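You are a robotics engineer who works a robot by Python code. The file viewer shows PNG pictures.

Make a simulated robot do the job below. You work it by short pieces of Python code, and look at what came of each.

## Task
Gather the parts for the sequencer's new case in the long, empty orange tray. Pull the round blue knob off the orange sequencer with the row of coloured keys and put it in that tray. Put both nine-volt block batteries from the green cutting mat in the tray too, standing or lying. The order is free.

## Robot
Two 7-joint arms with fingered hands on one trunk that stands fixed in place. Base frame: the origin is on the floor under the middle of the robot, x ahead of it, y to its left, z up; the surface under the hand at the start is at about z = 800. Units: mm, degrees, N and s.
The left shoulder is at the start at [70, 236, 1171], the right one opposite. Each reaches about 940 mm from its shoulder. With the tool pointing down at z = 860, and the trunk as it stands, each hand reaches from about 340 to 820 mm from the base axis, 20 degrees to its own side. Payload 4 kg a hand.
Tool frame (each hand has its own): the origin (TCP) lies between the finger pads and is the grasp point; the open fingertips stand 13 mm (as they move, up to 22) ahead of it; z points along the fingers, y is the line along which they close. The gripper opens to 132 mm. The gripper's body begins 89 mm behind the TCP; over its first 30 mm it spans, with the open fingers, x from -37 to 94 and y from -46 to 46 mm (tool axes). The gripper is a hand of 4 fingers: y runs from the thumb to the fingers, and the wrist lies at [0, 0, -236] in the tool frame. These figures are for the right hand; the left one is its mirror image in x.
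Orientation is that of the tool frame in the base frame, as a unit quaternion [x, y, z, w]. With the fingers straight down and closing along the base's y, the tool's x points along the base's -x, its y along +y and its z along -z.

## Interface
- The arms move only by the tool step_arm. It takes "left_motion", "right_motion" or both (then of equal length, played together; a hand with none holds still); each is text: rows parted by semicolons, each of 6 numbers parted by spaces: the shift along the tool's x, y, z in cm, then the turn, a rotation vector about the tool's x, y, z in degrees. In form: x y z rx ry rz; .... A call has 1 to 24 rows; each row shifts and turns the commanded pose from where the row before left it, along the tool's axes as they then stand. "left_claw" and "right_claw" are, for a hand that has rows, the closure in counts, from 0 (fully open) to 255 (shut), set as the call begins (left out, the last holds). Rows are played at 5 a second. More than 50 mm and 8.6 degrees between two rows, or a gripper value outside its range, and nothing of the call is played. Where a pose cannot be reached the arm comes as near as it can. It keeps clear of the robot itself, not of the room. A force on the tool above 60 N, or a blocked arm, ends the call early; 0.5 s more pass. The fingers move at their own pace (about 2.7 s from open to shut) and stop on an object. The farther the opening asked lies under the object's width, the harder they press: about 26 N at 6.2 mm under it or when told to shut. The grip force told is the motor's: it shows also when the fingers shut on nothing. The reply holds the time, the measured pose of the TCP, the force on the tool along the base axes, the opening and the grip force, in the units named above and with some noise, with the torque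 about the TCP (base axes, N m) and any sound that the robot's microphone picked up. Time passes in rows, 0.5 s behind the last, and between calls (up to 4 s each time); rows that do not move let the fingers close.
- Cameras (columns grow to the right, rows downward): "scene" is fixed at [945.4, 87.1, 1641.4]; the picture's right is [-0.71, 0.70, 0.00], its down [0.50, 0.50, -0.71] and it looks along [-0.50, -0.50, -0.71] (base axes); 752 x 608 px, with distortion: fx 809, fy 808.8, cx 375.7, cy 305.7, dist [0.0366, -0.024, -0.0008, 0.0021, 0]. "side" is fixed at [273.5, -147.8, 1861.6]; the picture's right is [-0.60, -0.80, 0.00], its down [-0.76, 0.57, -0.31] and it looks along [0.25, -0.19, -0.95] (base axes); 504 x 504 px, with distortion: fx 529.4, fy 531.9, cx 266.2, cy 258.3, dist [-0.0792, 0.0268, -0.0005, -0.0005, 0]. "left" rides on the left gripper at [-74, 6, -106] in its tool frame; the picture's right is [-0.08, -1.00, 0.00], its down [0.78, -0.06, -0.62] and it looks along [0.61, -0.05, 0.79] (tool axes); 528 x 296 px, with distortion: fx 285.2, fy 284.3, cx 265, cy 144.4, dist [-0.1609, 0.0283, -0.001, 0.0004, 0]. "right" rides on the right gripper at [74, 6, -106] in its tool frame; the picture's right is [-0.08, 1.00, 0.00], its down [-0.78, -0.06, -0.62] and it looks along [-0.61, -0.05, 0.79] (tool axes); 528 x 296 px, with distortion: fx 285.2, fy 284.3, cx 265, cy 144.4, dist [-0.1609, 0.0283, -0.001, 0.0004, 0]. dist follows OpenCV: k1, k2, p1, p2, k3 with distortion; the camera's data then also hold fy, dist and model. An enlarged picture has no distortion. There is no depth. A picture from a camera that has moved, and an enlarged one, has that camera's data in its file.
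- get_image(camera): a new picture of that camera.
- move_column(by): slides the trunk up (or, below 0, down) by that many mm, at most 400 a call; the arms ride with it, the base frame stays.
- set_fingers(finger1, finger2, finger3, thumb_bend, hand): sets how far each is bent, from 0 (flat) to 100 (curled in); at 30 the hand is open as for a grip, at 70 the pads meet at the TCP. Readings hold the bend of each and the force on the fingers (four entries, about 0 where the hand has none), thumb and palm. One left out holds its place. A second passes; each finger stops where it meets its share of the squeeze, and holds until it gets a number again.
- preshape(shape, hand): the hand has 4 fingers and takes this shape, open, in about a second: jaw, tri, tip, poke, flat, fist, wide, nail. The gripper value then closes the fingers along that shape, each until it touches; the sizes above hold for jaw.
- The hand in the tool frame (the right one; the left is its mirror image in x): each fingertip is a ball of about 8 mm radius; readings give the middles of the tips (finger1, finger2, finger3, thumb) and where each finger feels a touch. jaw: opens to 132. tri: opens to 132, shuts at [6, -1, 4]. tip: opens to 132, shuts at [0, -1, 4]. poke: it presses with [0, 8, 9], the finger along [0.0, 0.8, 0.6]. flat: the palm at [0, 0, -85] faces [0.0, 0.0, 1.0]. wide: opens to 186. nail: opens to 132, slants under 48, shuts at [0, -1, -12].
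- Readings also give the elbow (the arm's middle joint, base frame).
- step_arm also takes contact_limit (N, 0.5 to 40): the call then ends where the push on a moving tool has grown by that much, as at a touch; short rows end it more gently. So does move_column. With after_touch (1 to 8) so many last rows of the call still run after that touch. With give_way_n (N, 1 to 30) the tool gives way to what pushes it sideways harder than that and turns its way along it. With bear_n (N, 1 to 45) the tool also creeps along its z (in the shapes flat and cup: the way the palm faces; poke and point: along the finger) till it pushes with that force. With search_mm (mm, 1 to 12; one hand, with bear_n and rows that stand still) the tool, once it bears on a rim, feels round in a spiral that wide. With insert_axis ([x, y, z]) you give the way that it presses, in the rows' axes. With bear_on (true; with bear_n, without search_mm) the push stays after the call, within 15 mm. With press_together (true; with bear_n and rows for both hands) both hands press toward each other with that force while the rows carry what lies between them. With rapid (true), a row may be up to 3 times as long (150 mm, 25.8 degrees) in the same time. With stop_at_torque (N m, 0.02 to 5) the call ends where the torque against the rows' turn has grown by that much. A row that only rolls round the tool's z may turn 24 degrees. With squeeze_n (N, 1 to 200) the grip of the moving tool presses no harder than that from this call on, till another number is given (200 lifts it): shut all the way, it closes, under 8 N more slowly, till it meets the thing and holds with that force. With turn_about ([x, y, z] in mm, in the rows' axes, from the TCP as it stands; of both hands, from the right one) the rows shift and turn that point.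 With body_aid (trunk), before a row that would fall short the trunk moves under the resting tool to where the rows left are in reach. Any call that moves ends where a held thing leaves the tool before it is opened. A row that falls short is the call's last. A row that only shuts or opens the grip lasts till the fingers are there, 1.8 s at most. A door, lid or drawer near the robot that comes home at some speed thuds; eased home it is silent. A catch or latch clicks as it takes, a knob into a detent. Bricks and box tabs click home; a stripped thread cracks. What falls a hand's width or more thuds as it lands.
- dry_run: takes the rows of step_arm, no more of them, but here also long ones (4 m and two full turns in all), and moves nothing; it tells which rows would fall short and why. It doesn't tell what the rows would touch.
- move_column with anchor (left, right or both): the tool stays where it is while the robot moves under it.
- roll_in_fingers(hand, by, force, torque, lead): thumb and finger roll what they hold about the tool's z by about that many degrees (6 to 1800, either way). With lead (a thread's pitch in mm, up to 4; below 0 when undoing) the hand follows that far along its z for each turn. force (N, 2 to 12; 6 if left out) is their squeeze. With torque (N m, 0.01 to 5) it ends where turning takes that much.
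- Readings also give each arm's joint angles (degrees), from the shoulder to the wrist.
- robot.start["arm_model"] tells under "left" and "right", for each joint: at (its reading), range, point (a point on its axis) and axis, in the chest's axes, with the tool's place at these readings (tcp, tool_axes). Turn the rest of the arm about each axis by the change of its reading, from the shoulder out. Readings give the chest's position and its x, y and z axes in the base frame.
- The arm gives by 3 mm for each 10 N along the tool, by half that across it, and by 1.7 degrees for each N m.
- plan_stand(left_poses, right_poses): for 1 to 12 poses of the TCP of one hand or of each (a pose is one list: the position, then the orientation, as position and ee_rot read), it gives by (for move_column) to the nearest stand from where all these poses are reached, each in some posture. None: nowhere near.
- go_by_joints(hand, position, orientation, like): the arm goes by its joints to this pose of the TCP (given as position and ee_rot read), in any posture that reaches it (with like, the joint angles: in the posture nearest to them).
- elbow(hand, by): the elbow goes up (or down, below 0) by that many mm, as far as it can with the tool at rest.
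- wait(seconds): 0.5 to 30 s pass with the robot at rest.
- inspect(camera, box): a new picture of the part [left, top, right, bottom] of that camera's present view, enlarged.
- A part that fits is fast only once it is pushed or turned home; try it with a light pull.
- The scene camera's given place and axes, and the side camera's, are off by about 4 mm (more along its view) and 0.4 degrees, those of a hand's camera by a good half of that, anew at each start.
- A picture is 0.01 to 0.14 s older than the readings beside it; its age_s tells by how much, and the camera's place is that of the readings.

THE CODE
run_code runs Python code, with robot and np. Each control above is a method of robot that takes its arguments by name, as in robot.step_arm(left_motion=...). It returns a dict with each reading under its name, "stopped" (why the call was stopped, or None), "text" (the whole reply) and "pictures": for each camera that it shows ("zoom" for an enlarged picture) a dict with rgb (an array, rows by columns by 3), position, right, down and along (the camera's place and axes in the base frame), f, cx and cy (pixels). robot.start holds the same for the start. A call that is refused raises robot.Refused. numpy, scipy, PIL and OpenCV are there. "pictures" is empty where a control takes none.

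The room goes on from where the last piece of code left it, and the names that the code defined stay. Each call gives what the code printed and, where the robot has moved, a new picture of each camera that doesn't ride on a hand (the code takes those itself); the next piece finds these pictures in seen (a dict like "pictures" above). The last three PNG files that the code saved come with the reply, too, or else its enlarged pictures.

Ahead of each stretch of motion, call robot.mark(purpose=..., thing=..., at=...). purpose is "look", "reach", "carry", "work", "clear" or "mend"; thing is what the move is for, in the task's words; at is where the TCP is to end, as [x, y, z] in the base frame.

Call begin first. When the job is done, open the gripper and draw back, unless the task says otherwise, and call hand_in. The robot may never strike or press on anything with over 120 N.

Request:
begin()

```text
The code runs in /workdir/runs/start0.
t: 0.0
left_position: [559.4, -14.9, 1078.9]
left_ee_rot: [0.0, 1.0, 0.001, 0.0]
left_wrist_force: [-0.5, 0.0, -0.5]
left_wrist_torque: [0.0, -0.01, 0.01]
left_finger_gap: 131.9
left_gripper_force: 0.1
left_shape: jaw
left_bend: [30.0, 30.0, 30.0, 30.0]
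left_finger forces: [0.0, 0.1, 0.0, 0.0, 0.0, 0.0]
left_fingertips: [[-22.6, 73.9, 5.1], [-0.1, 73.5, 5.2], [22.6, 73.7, 5.3], [-0.5, -76.3, 3.7]]
left_joint angles: [128.4, -1.4, -113.3, 69.4, -83.1, 44.0, -114.6]
left_elbow: [349.5, 196.8, 1375.9]
right_position: [298.2, -459.3, 1095.1]
right_ee_rot: [-0.001, 1.0, 0.0, -0.001]
right_wrist_force: [0.6, -1.0, 0.3]
right_wrist_torque: [0.03, 0.03, -0.02]
right_finger_gap: 132.0
right_gripper_force: 0.0
right_shape: jaw
right_bend: [30.0, 30.0, 30.0, 30.0]
right_finger forces: [0.1, 0.0, 0.1, 0.0, 0.0, 0.1]
right_fingertips: [[23.1, 72.9, 5.4], [0.6, 74.5, 4.7], [-22.9, 74.4, 5.1], [-0.3, -75.2, 4.3]]
right_joint angles: [24.0, 137.6, -9.9, 127.2, -75.6, 45.5, 28.4]
right_elbow: [-4.3, -473.6, 1411.2]
trunk travel left (down, up): [-650.0, 290.0]
chest position: [3.5, -2.8, 1170.2]
chest axes: [[1.0, 0.0002, -0.0026], [-0.0002, 1.0, 0.0017], [0.0026, -0.0017, 1.0]]
at 0 s; pictures: scene, side
```

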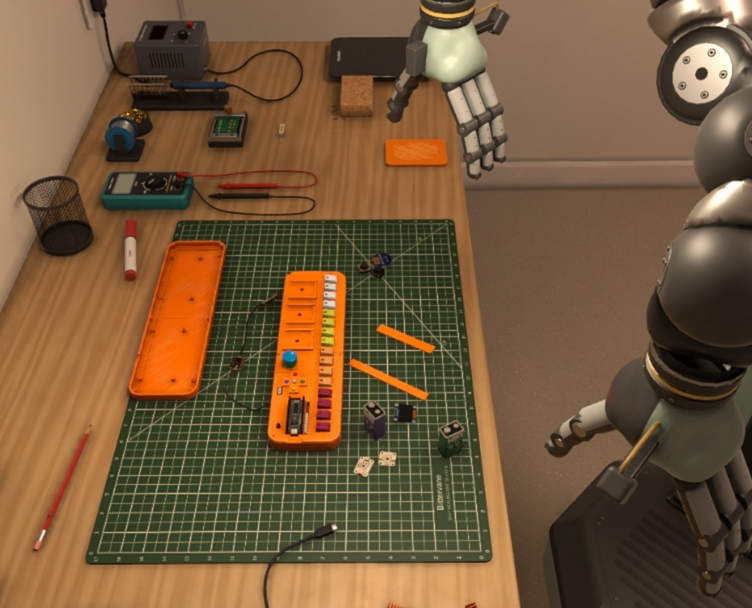

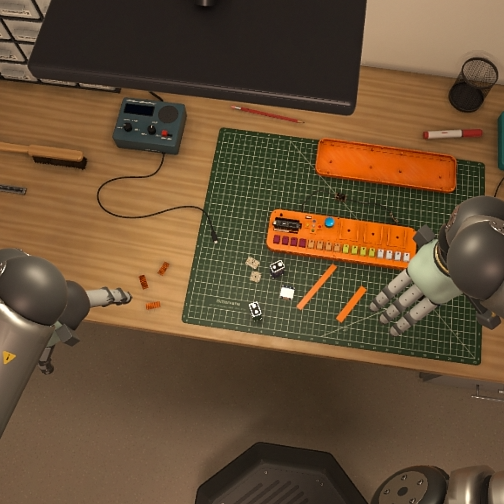

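```python
import numpy as np, cv2, json
from PIL import Image
print(robot.start.keys())
print({k:(v if k!='rgb' else v.shape) for k,v in robot.start['pictures']['scene'].items()})
print({k:(v if k!='rgb' else v.shape) for k,v in robot.start['pictures']['side'].items()})
print(robot.start['arm_model'])
r=robot.inspect(camera='scene',box=[250,330,480,490])
z1=r['pictures']['zoom']
print({k:(v if k!='rgb' else v.shape) for k,v in z1.items()})
r=robot.inspect(camera='side',box=[230,190,370,330])
z2=r['pictures']['zoom']
print({k:(v if k!='rgb' else v.shape) for k,v in z2.items()})
Image.fromarray(z1['rgb']).save('z1.png');Image.fromarray(z2['rgb']).save('z2.png')
```

```text
dict_keys(['stopped', 'text', 't', 'left_position', 'left_ee_rot', 'left_wrist_force', 'left_wrist_torque', 'left_finger_gap', 'left_gripper_force', 'left_shape', 'left_bend', 'left_finger forces', 'left_fingertips', 'left_joint angles', 'left_elbow', 'right_position', 'right_ee_rot', 'right_wrist_force', 'right_wrist_torque', 'right_finger_gap', 'right_gripper_force', 'right_shape', 'right_bend', 'right_finger forces', 'right_fingertips', 'right_joint angles', 'right_elbow', 'trunk travel left (down, up)', 'chest position', 'chest axes', 'pictures', 'arm_model'])
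{'position': array([ 945.4,   87.1, 1641.4]), 'right': array([-0.7119,  0.7022,  0.    ]), 'down': array([ 0.4978,  0.5047, -0.7053]), 'along': array([-0.4953, -0.5021, -0.7089]), 'f': 809.0, 'cx': 375.7, 'cy': 305.7, 'fy': 808.8, 'dist': array([ 0.0366, -0.024 , -0.0008,  0.0021,  0.    ]), 'model': 'radial', 'age_s': 0.063, 'rgb': (608, 752, 3)}
{'position': array([ 273.5, -147.8, 1861.6]), 'right': array([-0.5967, -0.8025,  0.    ]), 'down': array([-0.7622,  0.5667, -0.3129]), 'along': array([ 0.2511, -0.1867, -0.9498]), 'f': 529.4, 'cx': 266.2, 'cy': 258.3, 'fy': 531.9, 'dist': array([-0.0792,  0.0268, -0.0005, -0.0005,  0.    ]), 'model': 'radial', 'age_s': 0.076, 'rgb': (504, 504, 3)}
{'left': {'at': [128.36, -1.43, -113.32, 69.39, -83.1, 43.98, -114.57], 'range': [[-66.0, 170.0], [-23.0, 147.0], [-147.0, 147.0], [2.0, 144.0], [-84.0, 84.0], [-115.0, 115.0], [-172.0, 172.0]], 'point': [[67.0, 164.3, 0.2], [67.0, 237.5, 0.0], [148.5, 235.0, 64.9], [345.9, 200.4, 206.1], [503.5, -33.4, 204.8], [553.2, -10.9, 148.4], [553.4, -11.0, 93.4]], 'axis': [[0.0, -1.0, 0.0017], [-0.6225, 0.0013, 0.7826], [-0.7823, 0.0239, -0.6224], [0.5794, 0.3946, -0.7132], [-0.6518, -0.3009, -0.6961], [-0.4161, 0.9093, -0.0035], [-0.0035, 0.0022, 1.0]], 'slides': [False, False, False, False, False, False, False], 'tcp': [554.1, -11.4, -87.9], 'tool_axes': [[-1.0, -0.0002, -0.0035], [-0.0002, 1.0, -0.0022], [0.0035, -0.0022, -1.0]]}, 'right': {'at': [23.98, 137.56, -9.93, 127.2, -75.62, 45.55, 28.44], 'range': [[-66.0, 170.0], [-23.0, 147.0], [-147.0, 147.0], [2.0, 144.0], [-84.0, 84.0], [-115.0, 115.0], [-172.0, 172.0]], 'point': [[67.0, -160.3, 0.7], [67.0, -233.5, 0.8], [35.6, -303.7, 71.2], [-8.1, -471.5, 244.5], [264.7, -404.9, 218.9], [291.6, -454.3, 164.2], [291.8, -454.4, 109.2]], 'axis':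 [[0.0, -1.0, 0.0017], [-0.9126, -0.0007, -0.4088], [-0.3017, -0.6737, 0.6746], [-0.1144, 0.7281, 0.6759], [0.332, -0.6132, 0.7168], [0.8785, 0.4777, 0.0017], [0.0035, -0.0029, -1.0]], 'slides': [False, False, False, False, False, False, False], 'tcp': [292.5, -455.0, -72.1], 'tool_axes': [[-1.0, -0.0016, -0.0035], [-0.0016, 1.0, -0.0029], [0.0035, -0.0029, -1.0]]}}
{'position': array([ 945.4,   87.1, 1641.4]), 'right': array([-0.7119,  0.7022,  0.    ]), 'down': array([ 0.4978,  0.5047, -0.7053]), 'along': array([-0.4953, -0.5021, -0.7089]), 'f': 2647.0, 'cx': 411.3, 'cy': -38.3, 'age_s': 0.063, 'rgb': (605, 752, 3)}
{'position': array([ 273.5, -147.8, 1861.6]), 'right': array([-0.5967, -0.8025,  0.    ]), 'down': array([-0.7622,  0.5667, -0.3129]), 'along': array([ 0.2511, -0.1867, -0.9498]), 'f': 1898.5, 'cx': 129.9, 'cy': 245.8, 'age_s': 0.076, 'rgb': (504, 504, 3)}
at 0 s; pictures: z1.png, z2.png
```

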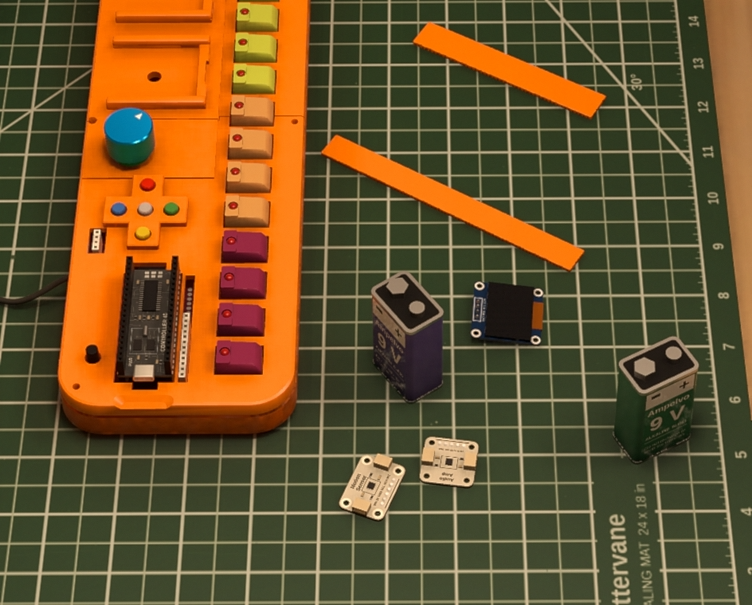

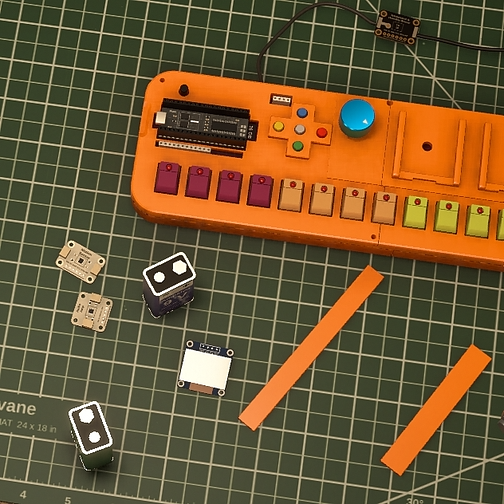

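```python
Z={}
def zoom(cam,box,name):
    r=robot.inspect(camera=cam,box=box); z=r['pictures']['zoom']; Z[name]=z
    Image.fromarray(z['rgb']).save(name+'.png'); return z
def img(cam,name):
    r=robot.get_image(camera=cam); z=r['pictures'][cam]; Z[name]=z
    Image.fromarray(z['rgb']).save(name+'.png'); return z
Z['z1']=z1;Z['z2']=z2
img('left','l0');img('right','r0')
zoom('scene',[230,310,350,410],'s_knob')
```

```text
at 0 s; pictures: l0.png, r0.png, s_knob.png
```

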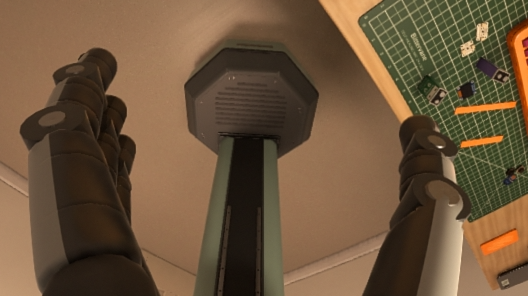

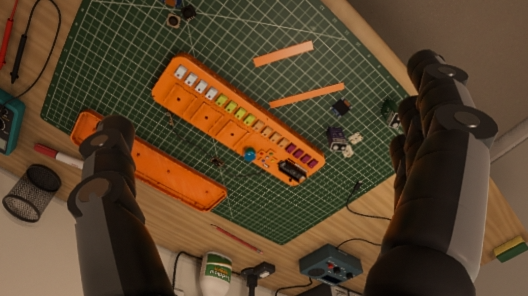

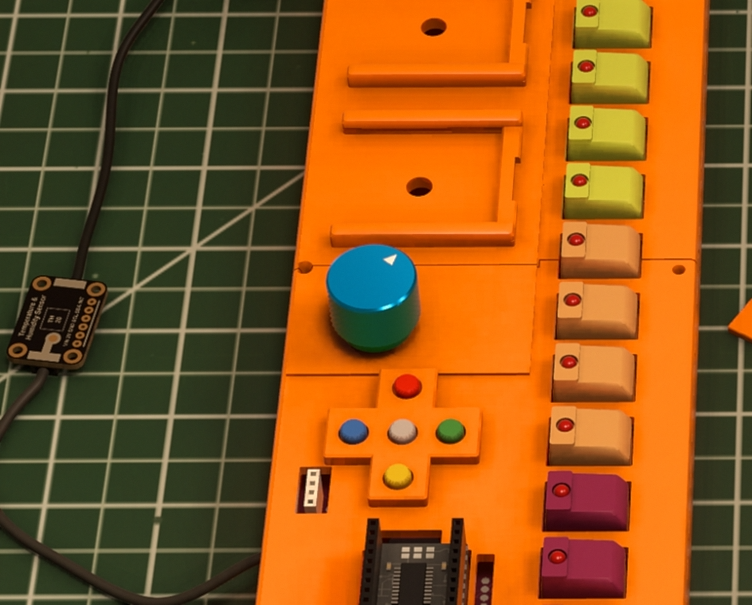

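```python
zoom('side',[290,185,370,265],'d_knob')
zoom('side',[235,245,315,325],'d_bat')
zoom('scene',[345,380,475,470],'s_bat')
```

```text
at 0 s; pictures: d_knob.png, d_bat.png, s_bat.png
```

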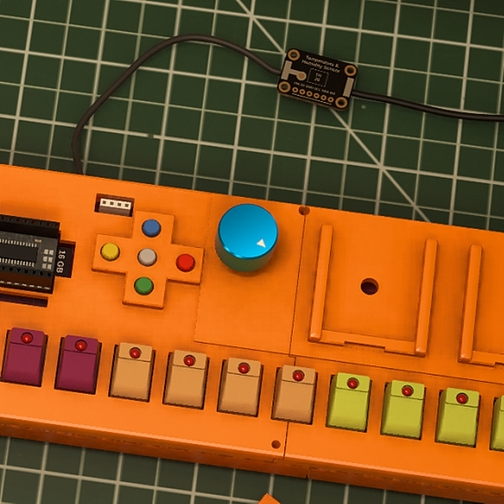

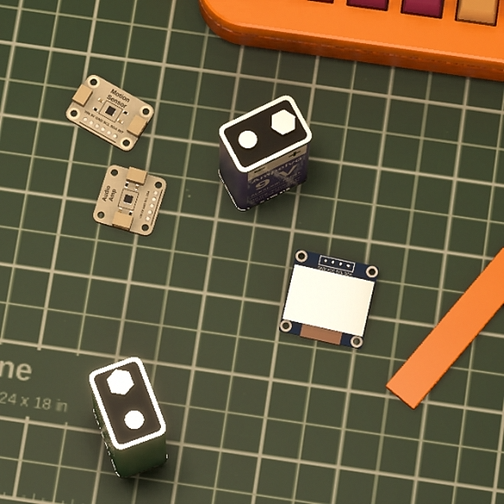

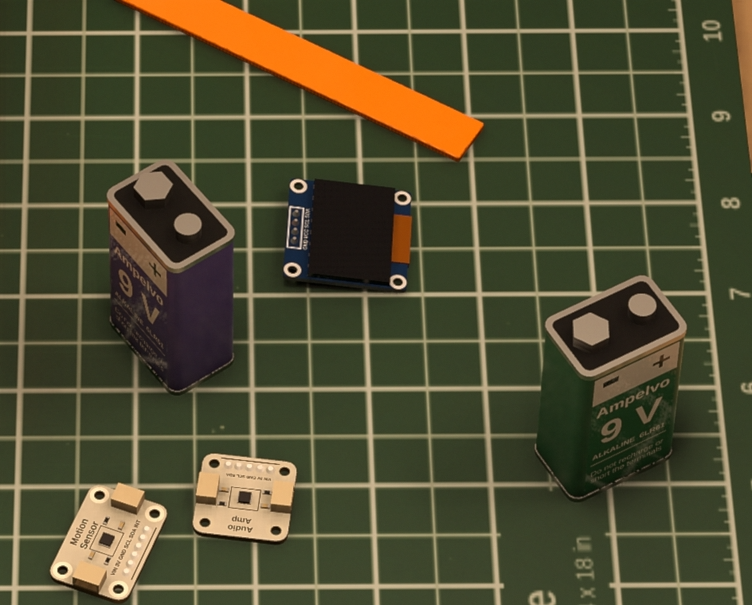

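```python
zoom('side',[305,95,470,240],'d_tray')
zoom('scene',[90,225,310,415],'s_tray')
zoom('scene',[230,250,450,460],'s_seq')
```

```text
at 0 s; pictures: d_tray.png, s_tray.png, s_seq.png
```

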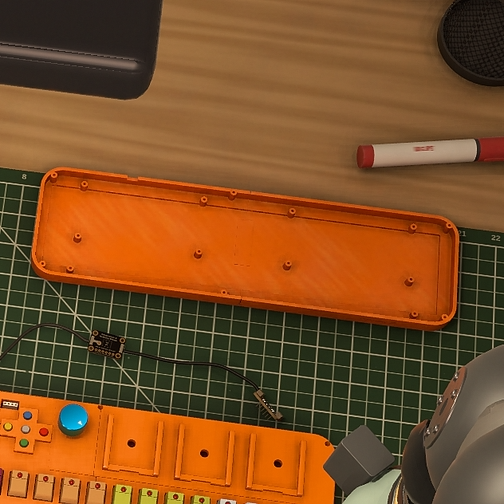

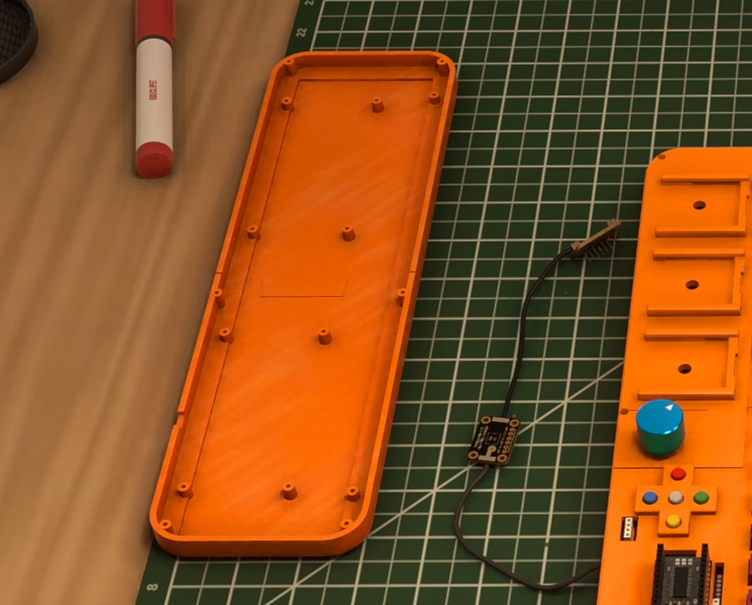

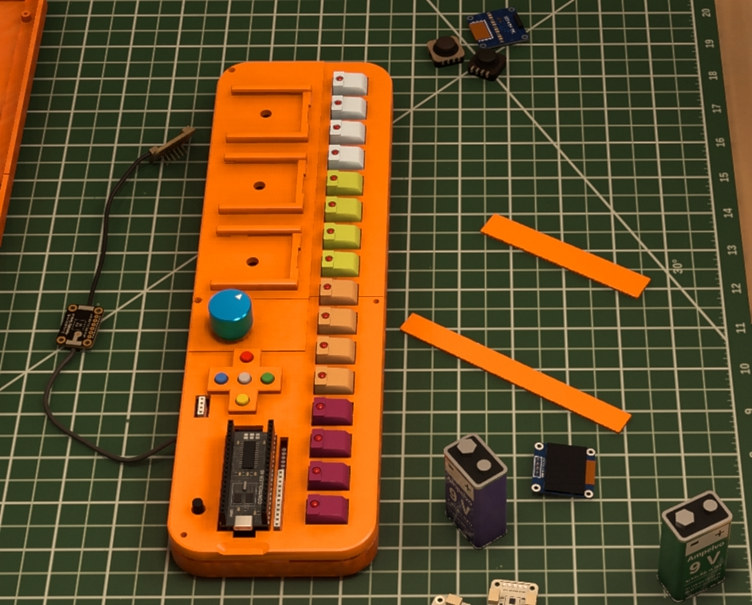

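```python
np.set_printoptions(precision=1,suppress=True,linewidth=160)
def ray(c,u,v):
    if 'dist' in c and c['dist'] is not None:
        K=np.array([[c['f'],0,c['cx']],[0,c.get('fy',c['f']),c['cy']],[0,0,1]])
        x,y=cv2.undistortPointsIter(np.array([[[u,v]]],float),K,np.array(c['dist'],float),None,None,(cv2.TERM_CRITERIA_COUNT|cv2.TERM_CRITERIA_EPS,100,1e-9))[0,0]
    else:
        x=(u-c['cx'])/c['f'];y=(v-c['cy'])/c['f']
    d=np.array(c['along'])+x*np.array(c['right'])+y*np.array(c['down'])
    return np.array(c['position'],float),d/np.linalg.norm(d)
def proj(c,P):
    P=np.atleast_2d(P)-np.array(c['position'])
    X=np.stack([P@c['right'],P@c['down'],P@c['along']],1)
    K=np.array([[c['f'],0,c['cx']],[0,c.get('fy',c['f']),c['cy']],[0,0,1]])
    d=np.array(c['dist'],float) if 'dist' in c and c['dist'] is not None else np.zeros(5)
    return cv2.projectPoints(X,np.zeros(3),np.zeros(3),K,d)[0][:,0]
def tri(*obs):
    A=np.zeros((3,3));b=np.zeros(3);R=[]
    for n,u,v in obs:
        o,d=ray(Z[n],u,v);M=np.eye(3)-np.outer(d,d);A+=M;b+=M@o;R.append((o,M))
    p=np.linalg.solve(A,b)
    return p,[round(float(np.linalg.norm(M@(p-o))),1) for o,M in R]
def onz(n,u,v,z):
    o,d=ray(Z[n],u,v);return o+d*(z-o[2])/d[2]
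T={
'knobtop':[('s_knob',372.5,278),('d_knob',247.5,232)],
'knobmark':[('s_knob',391,259),('d_knob',261,243)],
'hole1':[('s_knob',419,186),('d_knob',369,286)],
'screw':[('s_knob',305,267),('d_knob',304,210)],
'screw2':[('s_knob',679,269),('d_knob',275.5,444)],
'red':[('s_knob',407,384),('d_knob',185.5,262)],
'blue':[('s_knob',352,430),('d_knob',151,227)],
'yellow':[('s_knob',398,475),('d_knob',109,251)],
'green':[('s_knob',450,430),('d_knob',144,285)],
'Phex':[('s_bat',153,186),('d_bat',283,122)],
'Pround':[('s_bat',188,224),('d_bat',247,139)],
'Ghex':[('s_bat',591,329),('d_bat',120,381)],
'Ground':[('s_bat',642,305),('d_bat',134,419)],
'oled1':[('s_bat',298,186),('d_bat',372,271)],
'oled2':[('s_bat',292,269),('d_bat',301,256)],
'oled3':[('s_bat',398,282),('d_bat',286,326)],
'strip':[('s_bat',460,158),('d_bat',387,388)],
'amp':[('s_bat',245,497),('d_bat',128,199)],
'motion':[('s_bat',107,540),('d_bat',111,110)],
'post1':[('s_tray',289,488),('d_tray',77.5,236)],
'post2':[('s_tray',324.5,333),('d_tray',198,252)],
'post3':[('s_tray',348,230),('d_tray',287.5,263)],
'post4':[('s_tray',377,101),('d_tray',409.5,280)],
'post5':[('s_tray',184,486),('d_tray',84.5,184)],
'post6':[('s_tray',225,331),('d_tray',204,199)],
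'post7':[('s_tray',253,229),('d_tray',292,211)],
'post8':[('s_tray',287,101),('d_tray',413.5,227)],
'post9':[('s_tray',353,491),('d_tray',70,268)],
'post10':[('s_tray',435,95),('d_tray',414,314)],
'c1':[('s_tray',166,524),('d_tray',54,174)],
'c2':[('s_tray',346,524),('d_tray',41,264)],
'c3':[('s_tray',442,62),('d_tray',445,317)],
'c4':[('s_tray',290,62),('d_tray',450,226)],
}
P={}
for k,o in T.items():
    p,e=tri(*o);P[k]=p;print(k,p,e)
```

```text
knobtop [ 529.2 -501.4  833.8] [2.8, 2.8]
knobmark [ 523.1 -502.2  834.8] [2.8, 2.8]
hole1 [ 494.  -528.5  815.5] [2.7, 2.7]
screw [ 528.4 -528.   815.6] [3.0, 3.0]
screw2 [ 469.1 -467.8  815.8] [2.5, 2.5]
red [ 536.6 -482.6  819.9] [2.8, 2.8]
blue [ 553.5 -481.2  819.9] [2.8, 2.8]
yellow [ 554.9 -464.2  820.6] [2.8, 2.8]
green [ 538.4 -466.2  819.9] [2.8, 2.8]
Phex [ 514.6 -360.2  844.6] [2.4, 2.4]
Pround [ 516.7 -347.4  845.2] [2.4, 2.4]
Ghex [ 477.  -268.1  846.6] [2.1, 2.1]
Ground [ 464.8 -264.6  846.5] [1.9, 1.9]
oled1 [ 466.8 -362.3  799.4] [2.3, 2.3]
oled2 [ 484.7 -346.5  800.1] [2.2, 2.2]
oled3 [ 469.2 -328.6  797.7] [2.1, 2.1]
strip [ 433.2 -343.   796.7] [1.9, 1.9]
amp [ 534.6 -312.1  799.4] [2.5, 2.5]
motion [ 563.  -325.6  798.9] [2.9, 2.9]
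post1 [ 649.6 -606.8  800.2] [3.8, 3.8]
post2 [ 585.8 -671.7  798.9] [3.5, 3.5]
post3 [ 539.  -720.   797.7] [3.7, 3.7]
post4 [ 474.6 -785.4  796.1] [3.0, 3.0]
post5 [ 680.7 -638.7  800.6] [3.8, 3.8]
post6 [ 617.1 -703.9  799.4] [3.8, 3.8]
post7 [ 570.1 -751.9  797.5] [3.7, 3.7]
post8 [ 505.7 -818.2  795.1] [3.5, 3.5]
post9 [ 631.7 -585.1  801.5] [3.6, 3.6]
post10 [ 451.8 -768.7  796.4] [3.2, 3.2]
c1 [ 699.1 -622.8  805.4] [4.3, 4.3]
c2 [ 645.9 -568.4  806.1] [3.2, 3.2]
c3 [ 435.8 -783.8  799. ] [3.3, 3.3]
c4 [ 489.2 -839.   797.8] [3.7, 3.7]
at 0 s; pictures: none, as the robot has not moved
```

```python
Z['S']=robot.start['pictures']['scene'];Z['D']=robot.start['pictures']['side']
for a,b in [((86,563),(219,128)),((492,561),(182,321)),((454,220),(481,364)),((177,220),(485,162))]:
    print(tri(('S',*a),('D',*b)))
# rectified views
a0=np.radians(45.5)
def rect(c,org,ang,z,W=700,H=540,s=1.0):
    ex=np.array([np.cos(ang),np.sin(ang),0]);ey=np.array([-np.sin(ang),np.cos(ang),0])
    uu,vv=np.meshgrid(np.arange(int(W*s))/s,np.arange(int(H*s))/s)
    Pw=np.array([org[0],org[1],z])+uu.reshape(-1,1)*ex-vv.reshape(-1,1)*ey
    q=fproj(c,Pw).reshape(uu.shape+(2,)).astype(np.float32)
    return cv2.remap(c['rgb'],q[...,0],q[...,1],cv2.INTER_CUBIC)
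def fproj(c,Pw):
    Q=np.atleast_2d(Pw)-np.array(c['position'])
    zc=Q@c['along'];x=(Q@c['right'])/zc;y=(Q@c['down'])/zc
    if c.get('dist') is not None:
        k1,k2,p1,p2,k3=c['dist'];r2=x*x+y*y;f=1+k1*r2+k2*r2**2+k3*r2**3
        x,y=x*f+2*p1*x*y+p2*(r2+2*x*x),y*f+p1*(r2+2*y*y)+2*p2*x*y
    out=np.stack([c['f']*x+c['cx'],c.get('fy',c['f'])*y+c['cy']],1)
    out[zc<=1]=-1e4
    return out
zoom('scene',[70,200,510,580],'s_mat');zoom('side',[170,90,504,390],'d_mat')
print({k:(v if k!='rgb' else v.shape) for k,v in Z['r0'].items()})
```

```text
(array([ 871.1, -454.3,  796.9]), [4.1, 4.1])
(array([ 548. , -135.8,  799.6]), [3.2, 3.2])
(array([ 114.4, -573.1,  786.4]), [2.6, 2.6])
(array([ 441.3, -901.7,  784.1]), [3.9, 3.9])
{'position': array([ 224.1, -453.8, 1201.5]), 'right': array([0.1, 1. , 0. ]), 'down': array([ 0.8, -0.1,  0.6]), 'along': array([ 0.6, -0. , -0.8]), 'f': 285.2, 'cx': 265.0, 'cy': 144.4, 'fy': 284.3, 'dist': array([-0.2,  0. , -0. ,  0. ,  0. ]), 'model': 'radial', 'age_s': 0.05, 'rgb': (296, 528, 3)}
at 0 s; pictures: s_mat.png, d_mat.png
```

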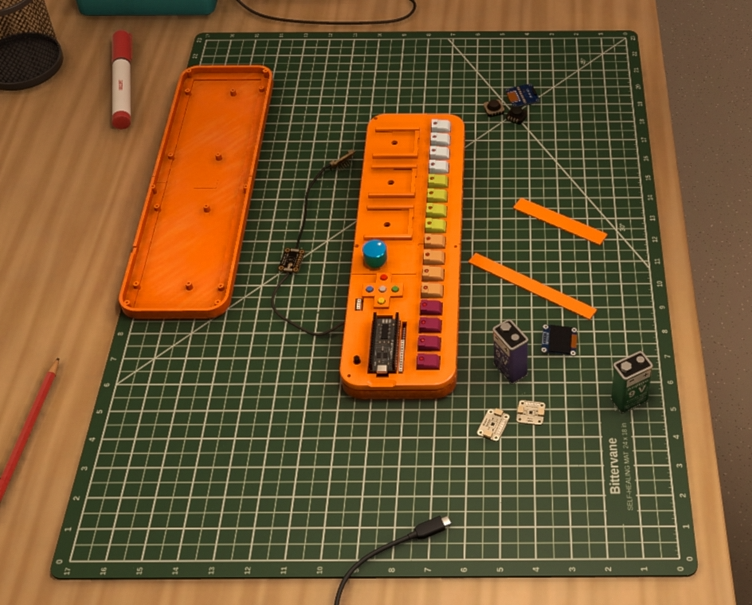

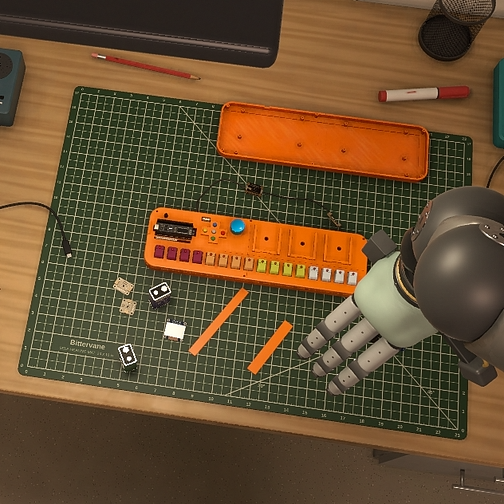

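```python
from scipy.optimize import least_squares
from scipy.spatial.transform import Rotation as Rot
from scipy import ndimage as ndi
G=12.7
def matP(m,ab,h=0):
    ab=np.atleast_2d(ab);c,s=np.cos(m[3]),np.sin(m[3])
    return np.stack([m[0]+c*ab[:,0]-s*ab[:,1],m[1]+s*ab[:,0]+c*ab[:,1],np.full(len(ab),m[2]+h)],1)
def corr(c,d):
    # d: shift (cam axes, mm), rotvec (cam axes, deg)
    R=np.stack([c['right'],c['down'],c['along']],1).astype(float)
    U,_,Vt=np.linalg.svd(R);R=U@Vt
    R2=R@Rot.from_rotvec(np.radians(d[3:6])).as_matrix()
    o=dict(c);o['position']=np.array(c['position'])+R@d[:3];o['right'],o['down'],o['along']=R2.T
    return o
def crosses(c,m,s=3.0,rad=4.0,thr=0.75):
    aa,bb=np.meshgrid(np.arange(-15,600,1/s),np.arange(-15,447,1/s))
    q=fproj(c,matP(m,np.stack([aa.ravel(),bb.ravel()],1))).reshape(aa.shape+(2,)).astype(np.float32)
    im=cv2.remap(c['rgb'],q[...,0],q[...,1],cv2.INTER_CUBIC)
    g=im[...,0].astype(np.float32)*0.5+im[...,2]*0.5
    g=g.astype(np.float32)
    h=int(9*s);t=np.arange(-h,h+1)/s
    l=np.exp(-t**2/(2*0.8**2));tp=np.maximum(l[:,None],l[None,:]).astype(np.float32)
    cc=cv2.matchTemplate(g,tp,cv2.TM_CCOEFF_NORMED)
    cc=np.pad(cc,h)
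    out=[];H,W=c['rgb'].shape[:2];r=int(rad*s)
    for i in range(1,46):
        for j in range(1,34):
            x=int(round((i*G+15)*s));y=int(round((j*G+15)*s))
            u,v=q[y,x]
            if not(8<u<W-8 and 8<v<H-8):continue
            w=cc[y-r:y+r+1,x-r:x+r+1];k=np.unravel_index(w.argmax(),w.shape)
            if w.max()<thr or min(k)==0 or max(k)==2*r:continue
            dy=0.5*(w[k[0]-1,k[1]]-w[k[0]+1,k[1]])/(w[k[0]-1,k[1]]-2*w[k]+w[k[0]+1,k[1]])
            dx=0.5*(w[k[0],k[1]-1]-w[k[0],k[1]+1])/(w[k[0],k[1]-1]-2*w[k]+w[k[0],k[1]+1])
            ab=np.array([(x-r+k[1]+dx)/s-15,(y-r+k[0]+dy)/s-15])
            out.append([i*G,j*G,*fproj(c,matP(m,ab))[0]])
    return np.array(out).reshape(-1,4),im
OBS={}
cs=np.array([[0,0],[0,17],[23,0],[23,17]])*25.4
OBS['s_mat']=np.c_[cs,[[680,559],[69,560],[626,38],[204,39]]]
OBS['d_mat']=np.c_[cs,[[28,366],[83,94],[458,428],[464,144]]]
CAM={'s_mat':'scene','d_mat':'side','r0':'right','l0':'left'}
names=['scene','side','right','left']
def solve(x0=None,verbose=True):
    def res(x):
        m=x[:4];r=[]
        for i,n in enumerate(names):
            d=x[4+6*i:10+6*i];k=1 if i<2 else 0.55
            r+=list(d/(k*np.array([2.5,2.5,5,.25,.25,.25])))
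        for n,o in OBS.items():
            if len(o)==0:continue
            i=names.index(CAM[n]);c=corr(Z[n],x[4+6*i:10+6*i])
            r+=list(((fproj(c,matP(m,o[:,:2]))-o[:,2:])/(0.5*max(1,np.sqrt(len(o)/40)))).ravel())
        return np.array(r)
    if x0 is None:x0=np.r_[548,-154,795,np.radians(-134.5),np.zeros(24)]
    s=least_squares(res,x0,loss='soft_l1',x_scale='jac')
    x=s.x
    if verbose:
        print('mat',x[:3],np.degrees(x[3]))
        for i,n in enumerate(names):print(n,np.round(x[4+6*i:10+6*i],2).tolist())
        for n,o in OBS.items():
            i=names.index(CAM[n]);c=corr(Z[n],x[4+6*i:10+6*i])
            if len(o):print(n,len(o),np.median(np.linalg.norm(fproj(c,matP(x[:4],o[:,:2]))-o[:,2:],axis=1)).round(2))
    return x
X=solve()
def CC(n):
    i=names.index(CAM[n]);return corr(Z[n],X[4+6*i:10+6*i])
for n in ['s_mat','d_mat']:
    OBS[n],im=crosses(CC(n),X[:4],thr=0.7)
X=solve(X)
for n in ['r0','l0']:
    o,im=crosses(CC(n),X[:4],rad=6,thr=0.55);print(n,len(o))
    im=im.copy()
    for i in range(0,47,2):
        for j in range(0,35,2):cv2.circle(im,(int((i*G+15)*3),int((j*G+15)*3)),4,(255,0,0),-1)
    Image.fromarray(im[::-1]).resize((1230,924)).save('rect_'+n+'.png')
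```

```text
mat [ 542.8 -154.3  804. ] -134.5093756849598
scene [-1.96, 0.43, -1.47, 0.51, 0.05, 0.05]
side [0.33, 1.89, -2.44, 0.01, -0.0, -0.51]
right [0.0, 0.0, -0.0, -0.0, 0.0, -0.0]
left [0.0, -0.0, -0.0, -0.0, -0.0, 0.0]
s_mat 4 0.37
d_mat 4 0.64
mat [ 546.2 -152.1  805.5] -134.75018072756504
scene [-0.82, 0.69, -6.54, 0.46, 0.05, 0.38]
side [1.16, 1.04, -0.27, 0.0, -0.08, -0.31]
right [0.0, 0.0, -0.0, -0.0, -0.0, -0.0]
left [0.0, 0.0, 0.0, 0.0, -0.0, -0.0]
s_mat 925 0.13
d_mat 687 0.09
r0 732
l0 306
at 0 s; pictures: rect_r0.png, rect_l0.png
```

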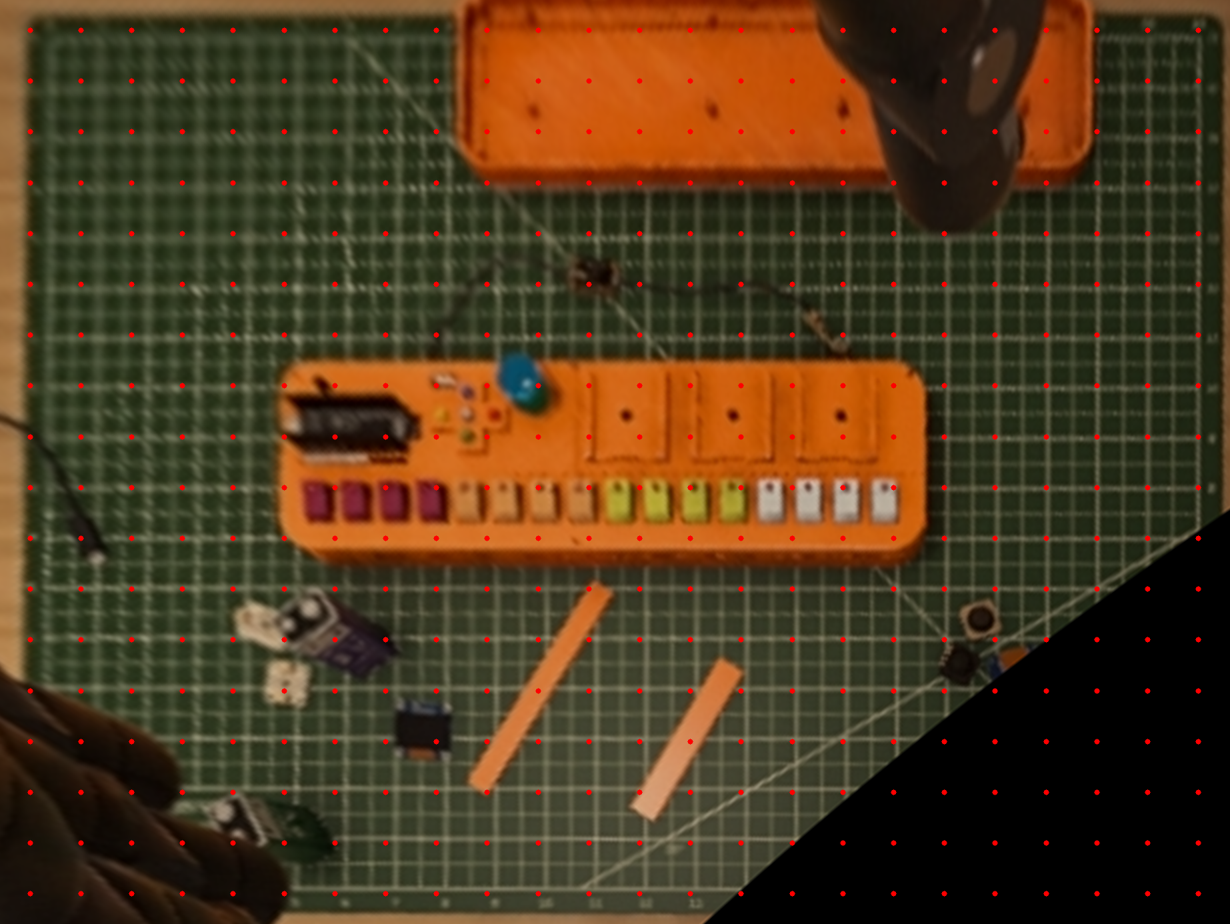

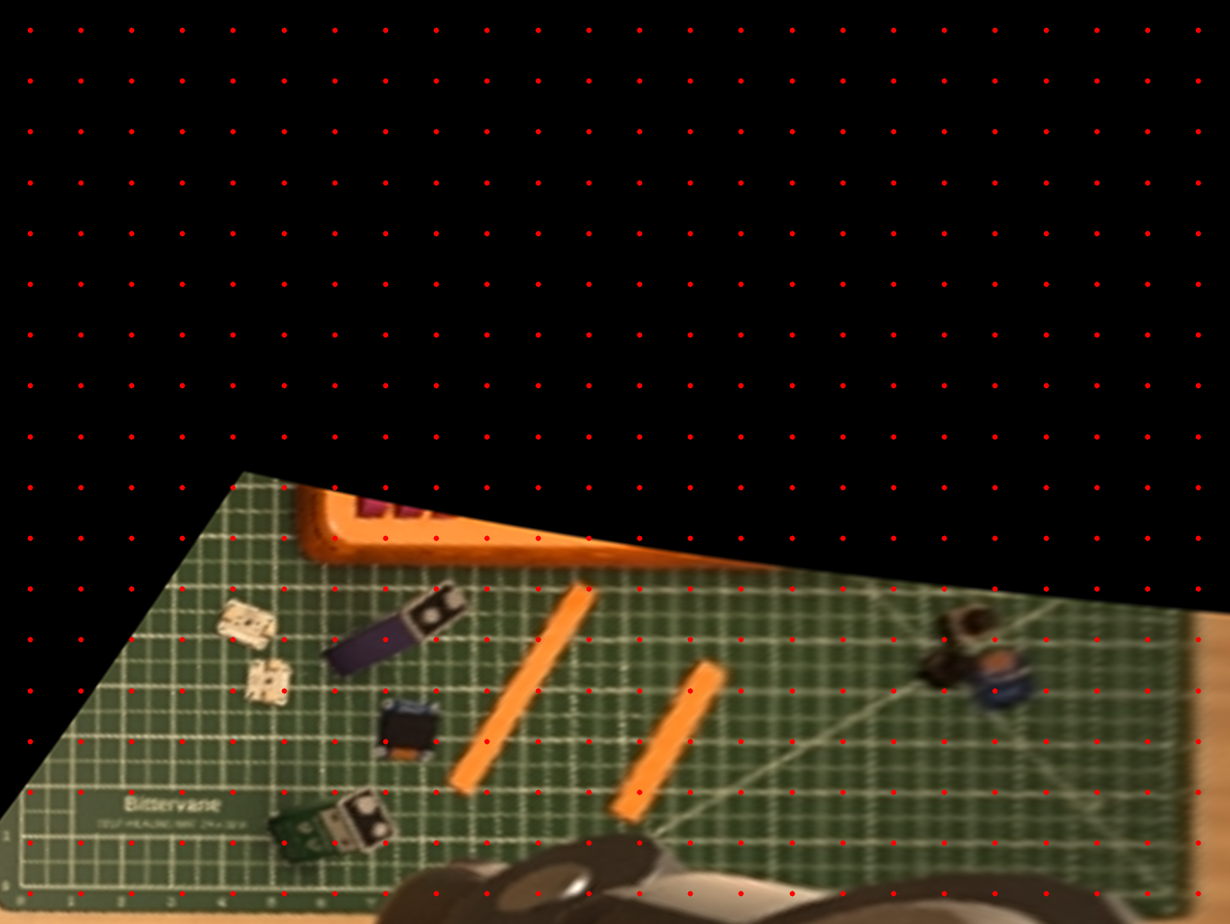

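```python
def fromrect(n,px,py):
    ab=np.array([px/2-15,(924-py)/2-15]);return fproj(CC(n),matP(X[:4],ab))[0]
OBS['r0']=np.array([[a*25.4,b*25.4,*fromrect('r0',px,py)] for a,b,px,py in [(8,0,445,888),(13,0,697,888),(23,8,1199,488),(23,13,1199,238),(13,13,697,238),(8,4,445,688)]])
OBS['l0']=np.array([[a*25.4,b*25.4,*fromrect('l0',px,py)] for a,b,px,py in [(0,0,21,886),(5,8,273,486),(5,0,272,887),(12,4,624,688),(2,4,122,686)]])
X=solve(X)
for it in range(2):
    for n in ['r0','l0']:
        OBS[n],im=crosses(CC(n),X[:4],rad=3.5,thr=0.6)
        im=im.copy()
        for i in range(0,47,2):
            for j in range(0,35,2):cv2.circle(im,(int((i*G+15)*3),int((j*G+15)*3)),4,(255,0,0),-1)
        Image.fromarray(im[::-1]).resize((1230,924)).save('rect_'+n+'.png')
    X=solve(X)
```

```text
mat [ 548.3 -154.3  800.7] -134.84123445436776
scene [-4.35, 3.63, -3.0, 0.45, 0.11, 0.45]
side [1.41, 0.38, 5.13, 0.02, -0.05, -0.23]
right [0.95, 0.37, 0.06, -0.04, 0.04, 0.0]
left [0.36, 1.57, 1.48, -0.07, 0.04, -0.0]
s_mat 925 0.13
d_mat 687 0.08
r0 6 0.21
l0 5 0.1
mat [ 548.5 -154.3  801.3] -134.92947757300206
scene [-5.15, 3.21, -3.37, 0.45, 0.17, 0.51]
side [1.19, 0.33, 4.53, 0.03, -0.04, -0.14]
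right [0.74, 0.25, -1.29, -0.15, 0.03, 0.08]
left [0.27, 0.82, 1.59, -0.2, 0.19, -0.09]
s_mat 925 0.13
d_mat 687 0.08
r0 770 0.11
l0 293 0.12
mat [ 548.5 -154.4  801.3] -134.93442319811177
scene [-5.25, 3.19, -3.37, 0.45, 0.17, 0.52]
side [1.19, 0.31, 4.54, 0.03, -0.04, -0.14]
right [0.72, 0.26, -1.28, -0.15, 0.02, 0.08]
left [0.25, 0.82, 1.67, -0.2, 0.2, -0.09]
s_mat 925 0.13
d_mat 687 0.08
r0 770 0.11
l0 324 0.12
at 0 s; pictures: rect_r0.png, rect_l0.png
```

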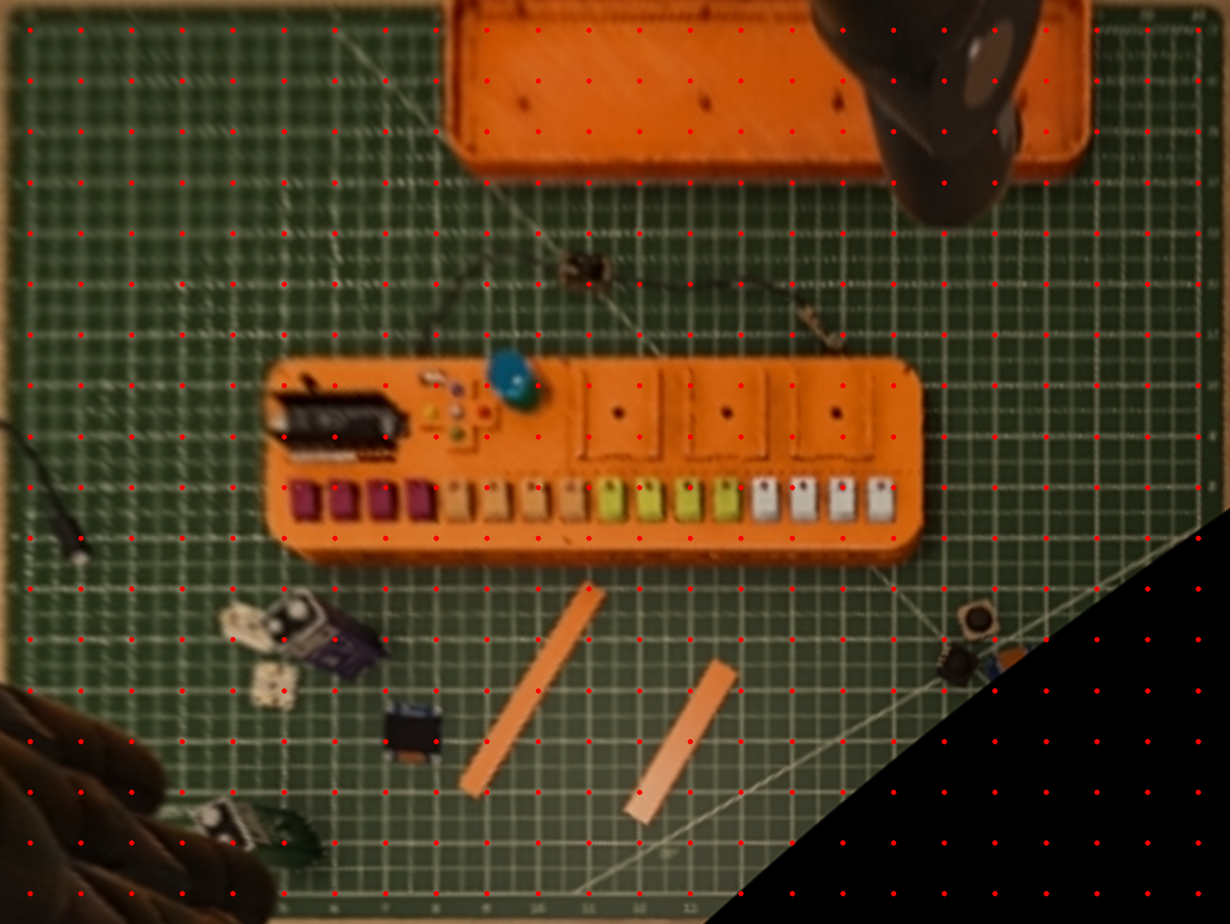

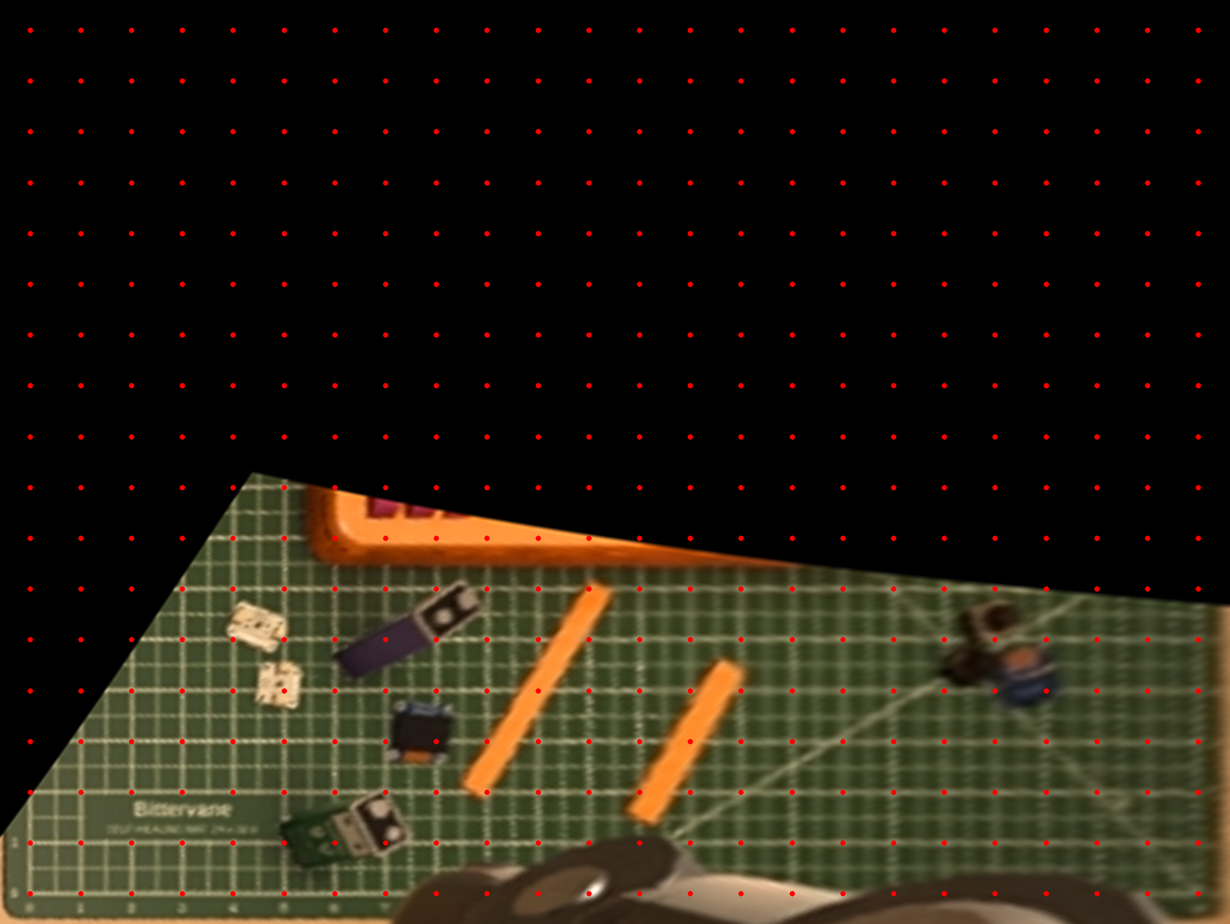

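```python
for n in ['s_knob','s_bat','s_tray','s_seq','S','z1']:CAM[n]='scene'
for n in ['d_knob','d_bat','d_tray','D','z2']:CAM[n]='side'
def tri(*obs):
    A=np.zeros((3,3));b=np.zeros(3);R=[]
    for n,u,v in obs:
        o,d=ray(CC(n),u,v);M=np.eye(3)-np.outer(d,d);A+=M;b+=M@o;R.append((o,M))
    p=np.linalg.solve(A,b)
    return p,[round(float(np.linalg.norm(M@(p-o))),1) for o,M in R]
def onz(n,u,v,z):
    o,d=ray(CC(n),u,v);return o+d*(z-o[2])/d[2]
def tomat(p):
    m=X[:4];c,s=np.cos(m[3]),np.sin(m[3]);d=np.array(p)-m[:3]
    return np.array([c*d[0]+s*d[1],-s*d[0]+c*d[1],d[2]])
T['keyled']=[('s_knob',576,239),('d_knob',298.5,376)]
T['keyled2']=[('s_knob',572,300),('d_knob',243.5,368)]
T['rail']=[('s_knob',336,229),('d_knob',327,228)]
for k,o in T.items():
    p,e=tri(*o);P[k]=p;print(k,p,e,tomat(p))
for n,u,v,z in [('s_knob',327,278,P['knobtop'][2]),('s_knob',418,278,P['knobtop'][2]),('s_knob',373,352,P['hole1'][2]),('s_knob',292,300,P['hole1'][2]),('s_knob',555,320,P['hole1'][2]),('s_knob',695,320,P['hole1'][2])]:
    print(tomat(onz(n,u,v,z)))
```

```text
knobtop [ 529.1 -501.5  840.9] [0.1, 0.1] [259.5 231.4  39.6]
knobmark [ 523.1 -502.2  841.8] [0.2, 0.2] [264.2 227.7  40.5]
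hole1 [ 494.1 -528.   823.5] [0.1, 0.1] [302.9 225.4  22.2]
screw [ 528.3 -527.7  823.4] [0.2, 0.2] [278.6 249.4  22.1]
screw2 [ 469.4 -468.2  822.7] [0.2, 0.2] [278.  165.6  21.4]
red [ 536.5 -483.1  826.6] [0.1, 0.1] [241.2 223.7  25.3]
blue [ 553.4 -481.7  826.4] [0.0, 0.0] [228.3 234.6  25.1]
yellow [ 554.8 -465.   826.8] [0.0, 0.0] [215.4 223.8  25.5]
green [ 538.4 -466.9  826.2] [0.1, 0.1] [228.4 213.6  24.9]
Phex [ 514.7 -362.   848.5] [0.1, 0.1] [170.9 122.7  47.1]
Pround [ 516.8 -349.3  848.8] [0.1, 0.1] [160.4 115.3  47.5]
Ghex [ 477.3 -270.5  848.7] [0.3, 0.3] [132.6  31.6  47.4]
Ground [ 465.  -267.   848.6] [0.2, 0.2] [138.7  20.4  47.3]
oled1 [ 467.1 -364.   804. ] [0.2, 0.2] [205.9  90.4   2.6]
oled2 [ 485.  -348.5  804.2] [0.1, 0.1] [182.3  92.1   2.9]
oled3 [ 469.5 -330.7  801.5] [0.2, 0.2] [180.6  68.6   0.2]
strip [ 433.6 -344.7  801.1] [0.1, 0.1] [215.9  53.1  -0.2]
amp [ 534.8 -314.5  802.4] [0.2, 0.2] [123.1 103.4   1.1]
motion [ 563.1 -328.1  802.1] [0.3, 0.3] [112.7 133.    0.8]
post1 [ 648.6 -605.7  809.3] [0.2, 0.2] [248.8 389.6   8. ]
post2 [ 585.1 -669.   809.7] [0.1, 0.1] [338.5 389.4   8.4]
post3 [ 538.6 -716.   809.9] [0.4, 0.4] [404.6 389.6   8.6]
post4 [ 474.9 -779.3  810.3] [0.1, 0.1] [494.4 389.2   8.9]
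post5 [ 679.5 -637.   810.3] [0.0, 0.0] [249.2 433.6   9. ]
post6 [ 616.1 -700.6  810.8] [0.1, 0.1] [339.  433.6   9.5]
post7 [ 569.4 -747.2  810.3] [0.2, 0.2] [405.  433.5   9. ]
post8 [ 505.6 -811.5  809.8] [0.1, 0.1] [495.5 433.7   8.4]
post9 [ 631.  -584.3  810.2] [0.1, 0.1] [246.1 362.    8.9]
post10 [ 452.3 -762.9  810.4] [0.2, 0.2] [498.7 361.6   9.1]
c1 [ 697.8 -621.5  814.7] [0.4, 0.4] [225.3 435.6  13.4]
c2 [ 645.1 -567.9  814.4] [0.3, 0.3] [224.6 360.4  13.1]
c3 [ 436.5 -777.5  813.4] [0.3, 0.3] [520.2 360.8  12. ]
c4 [ 489.3 -831.6  813. ] [0.3, 0.3] [521.3 436.3  11.7]
keyled [ 482.4 -487.6  827.7] [0.1, 0.1] [282.6 188.5  26.4]
keyled2 [ 495.4 -474.8  827.8] [0.1, 0.1] [264.4 188.6  26.5]
rail [ 517.9 -528.7  827. ] [0.0, 0.0] [286.6 242.6  25.7]
[259.5 241.3  39.6]
[259.4 221.4  39.6]
[253.1 232.1  22.2]
[268.5 251.3  22.2]
[262.2 192.4  22.2]
[262.  161.4  22.2]
at 0 s; pictures: none, as the robot has not moved
```

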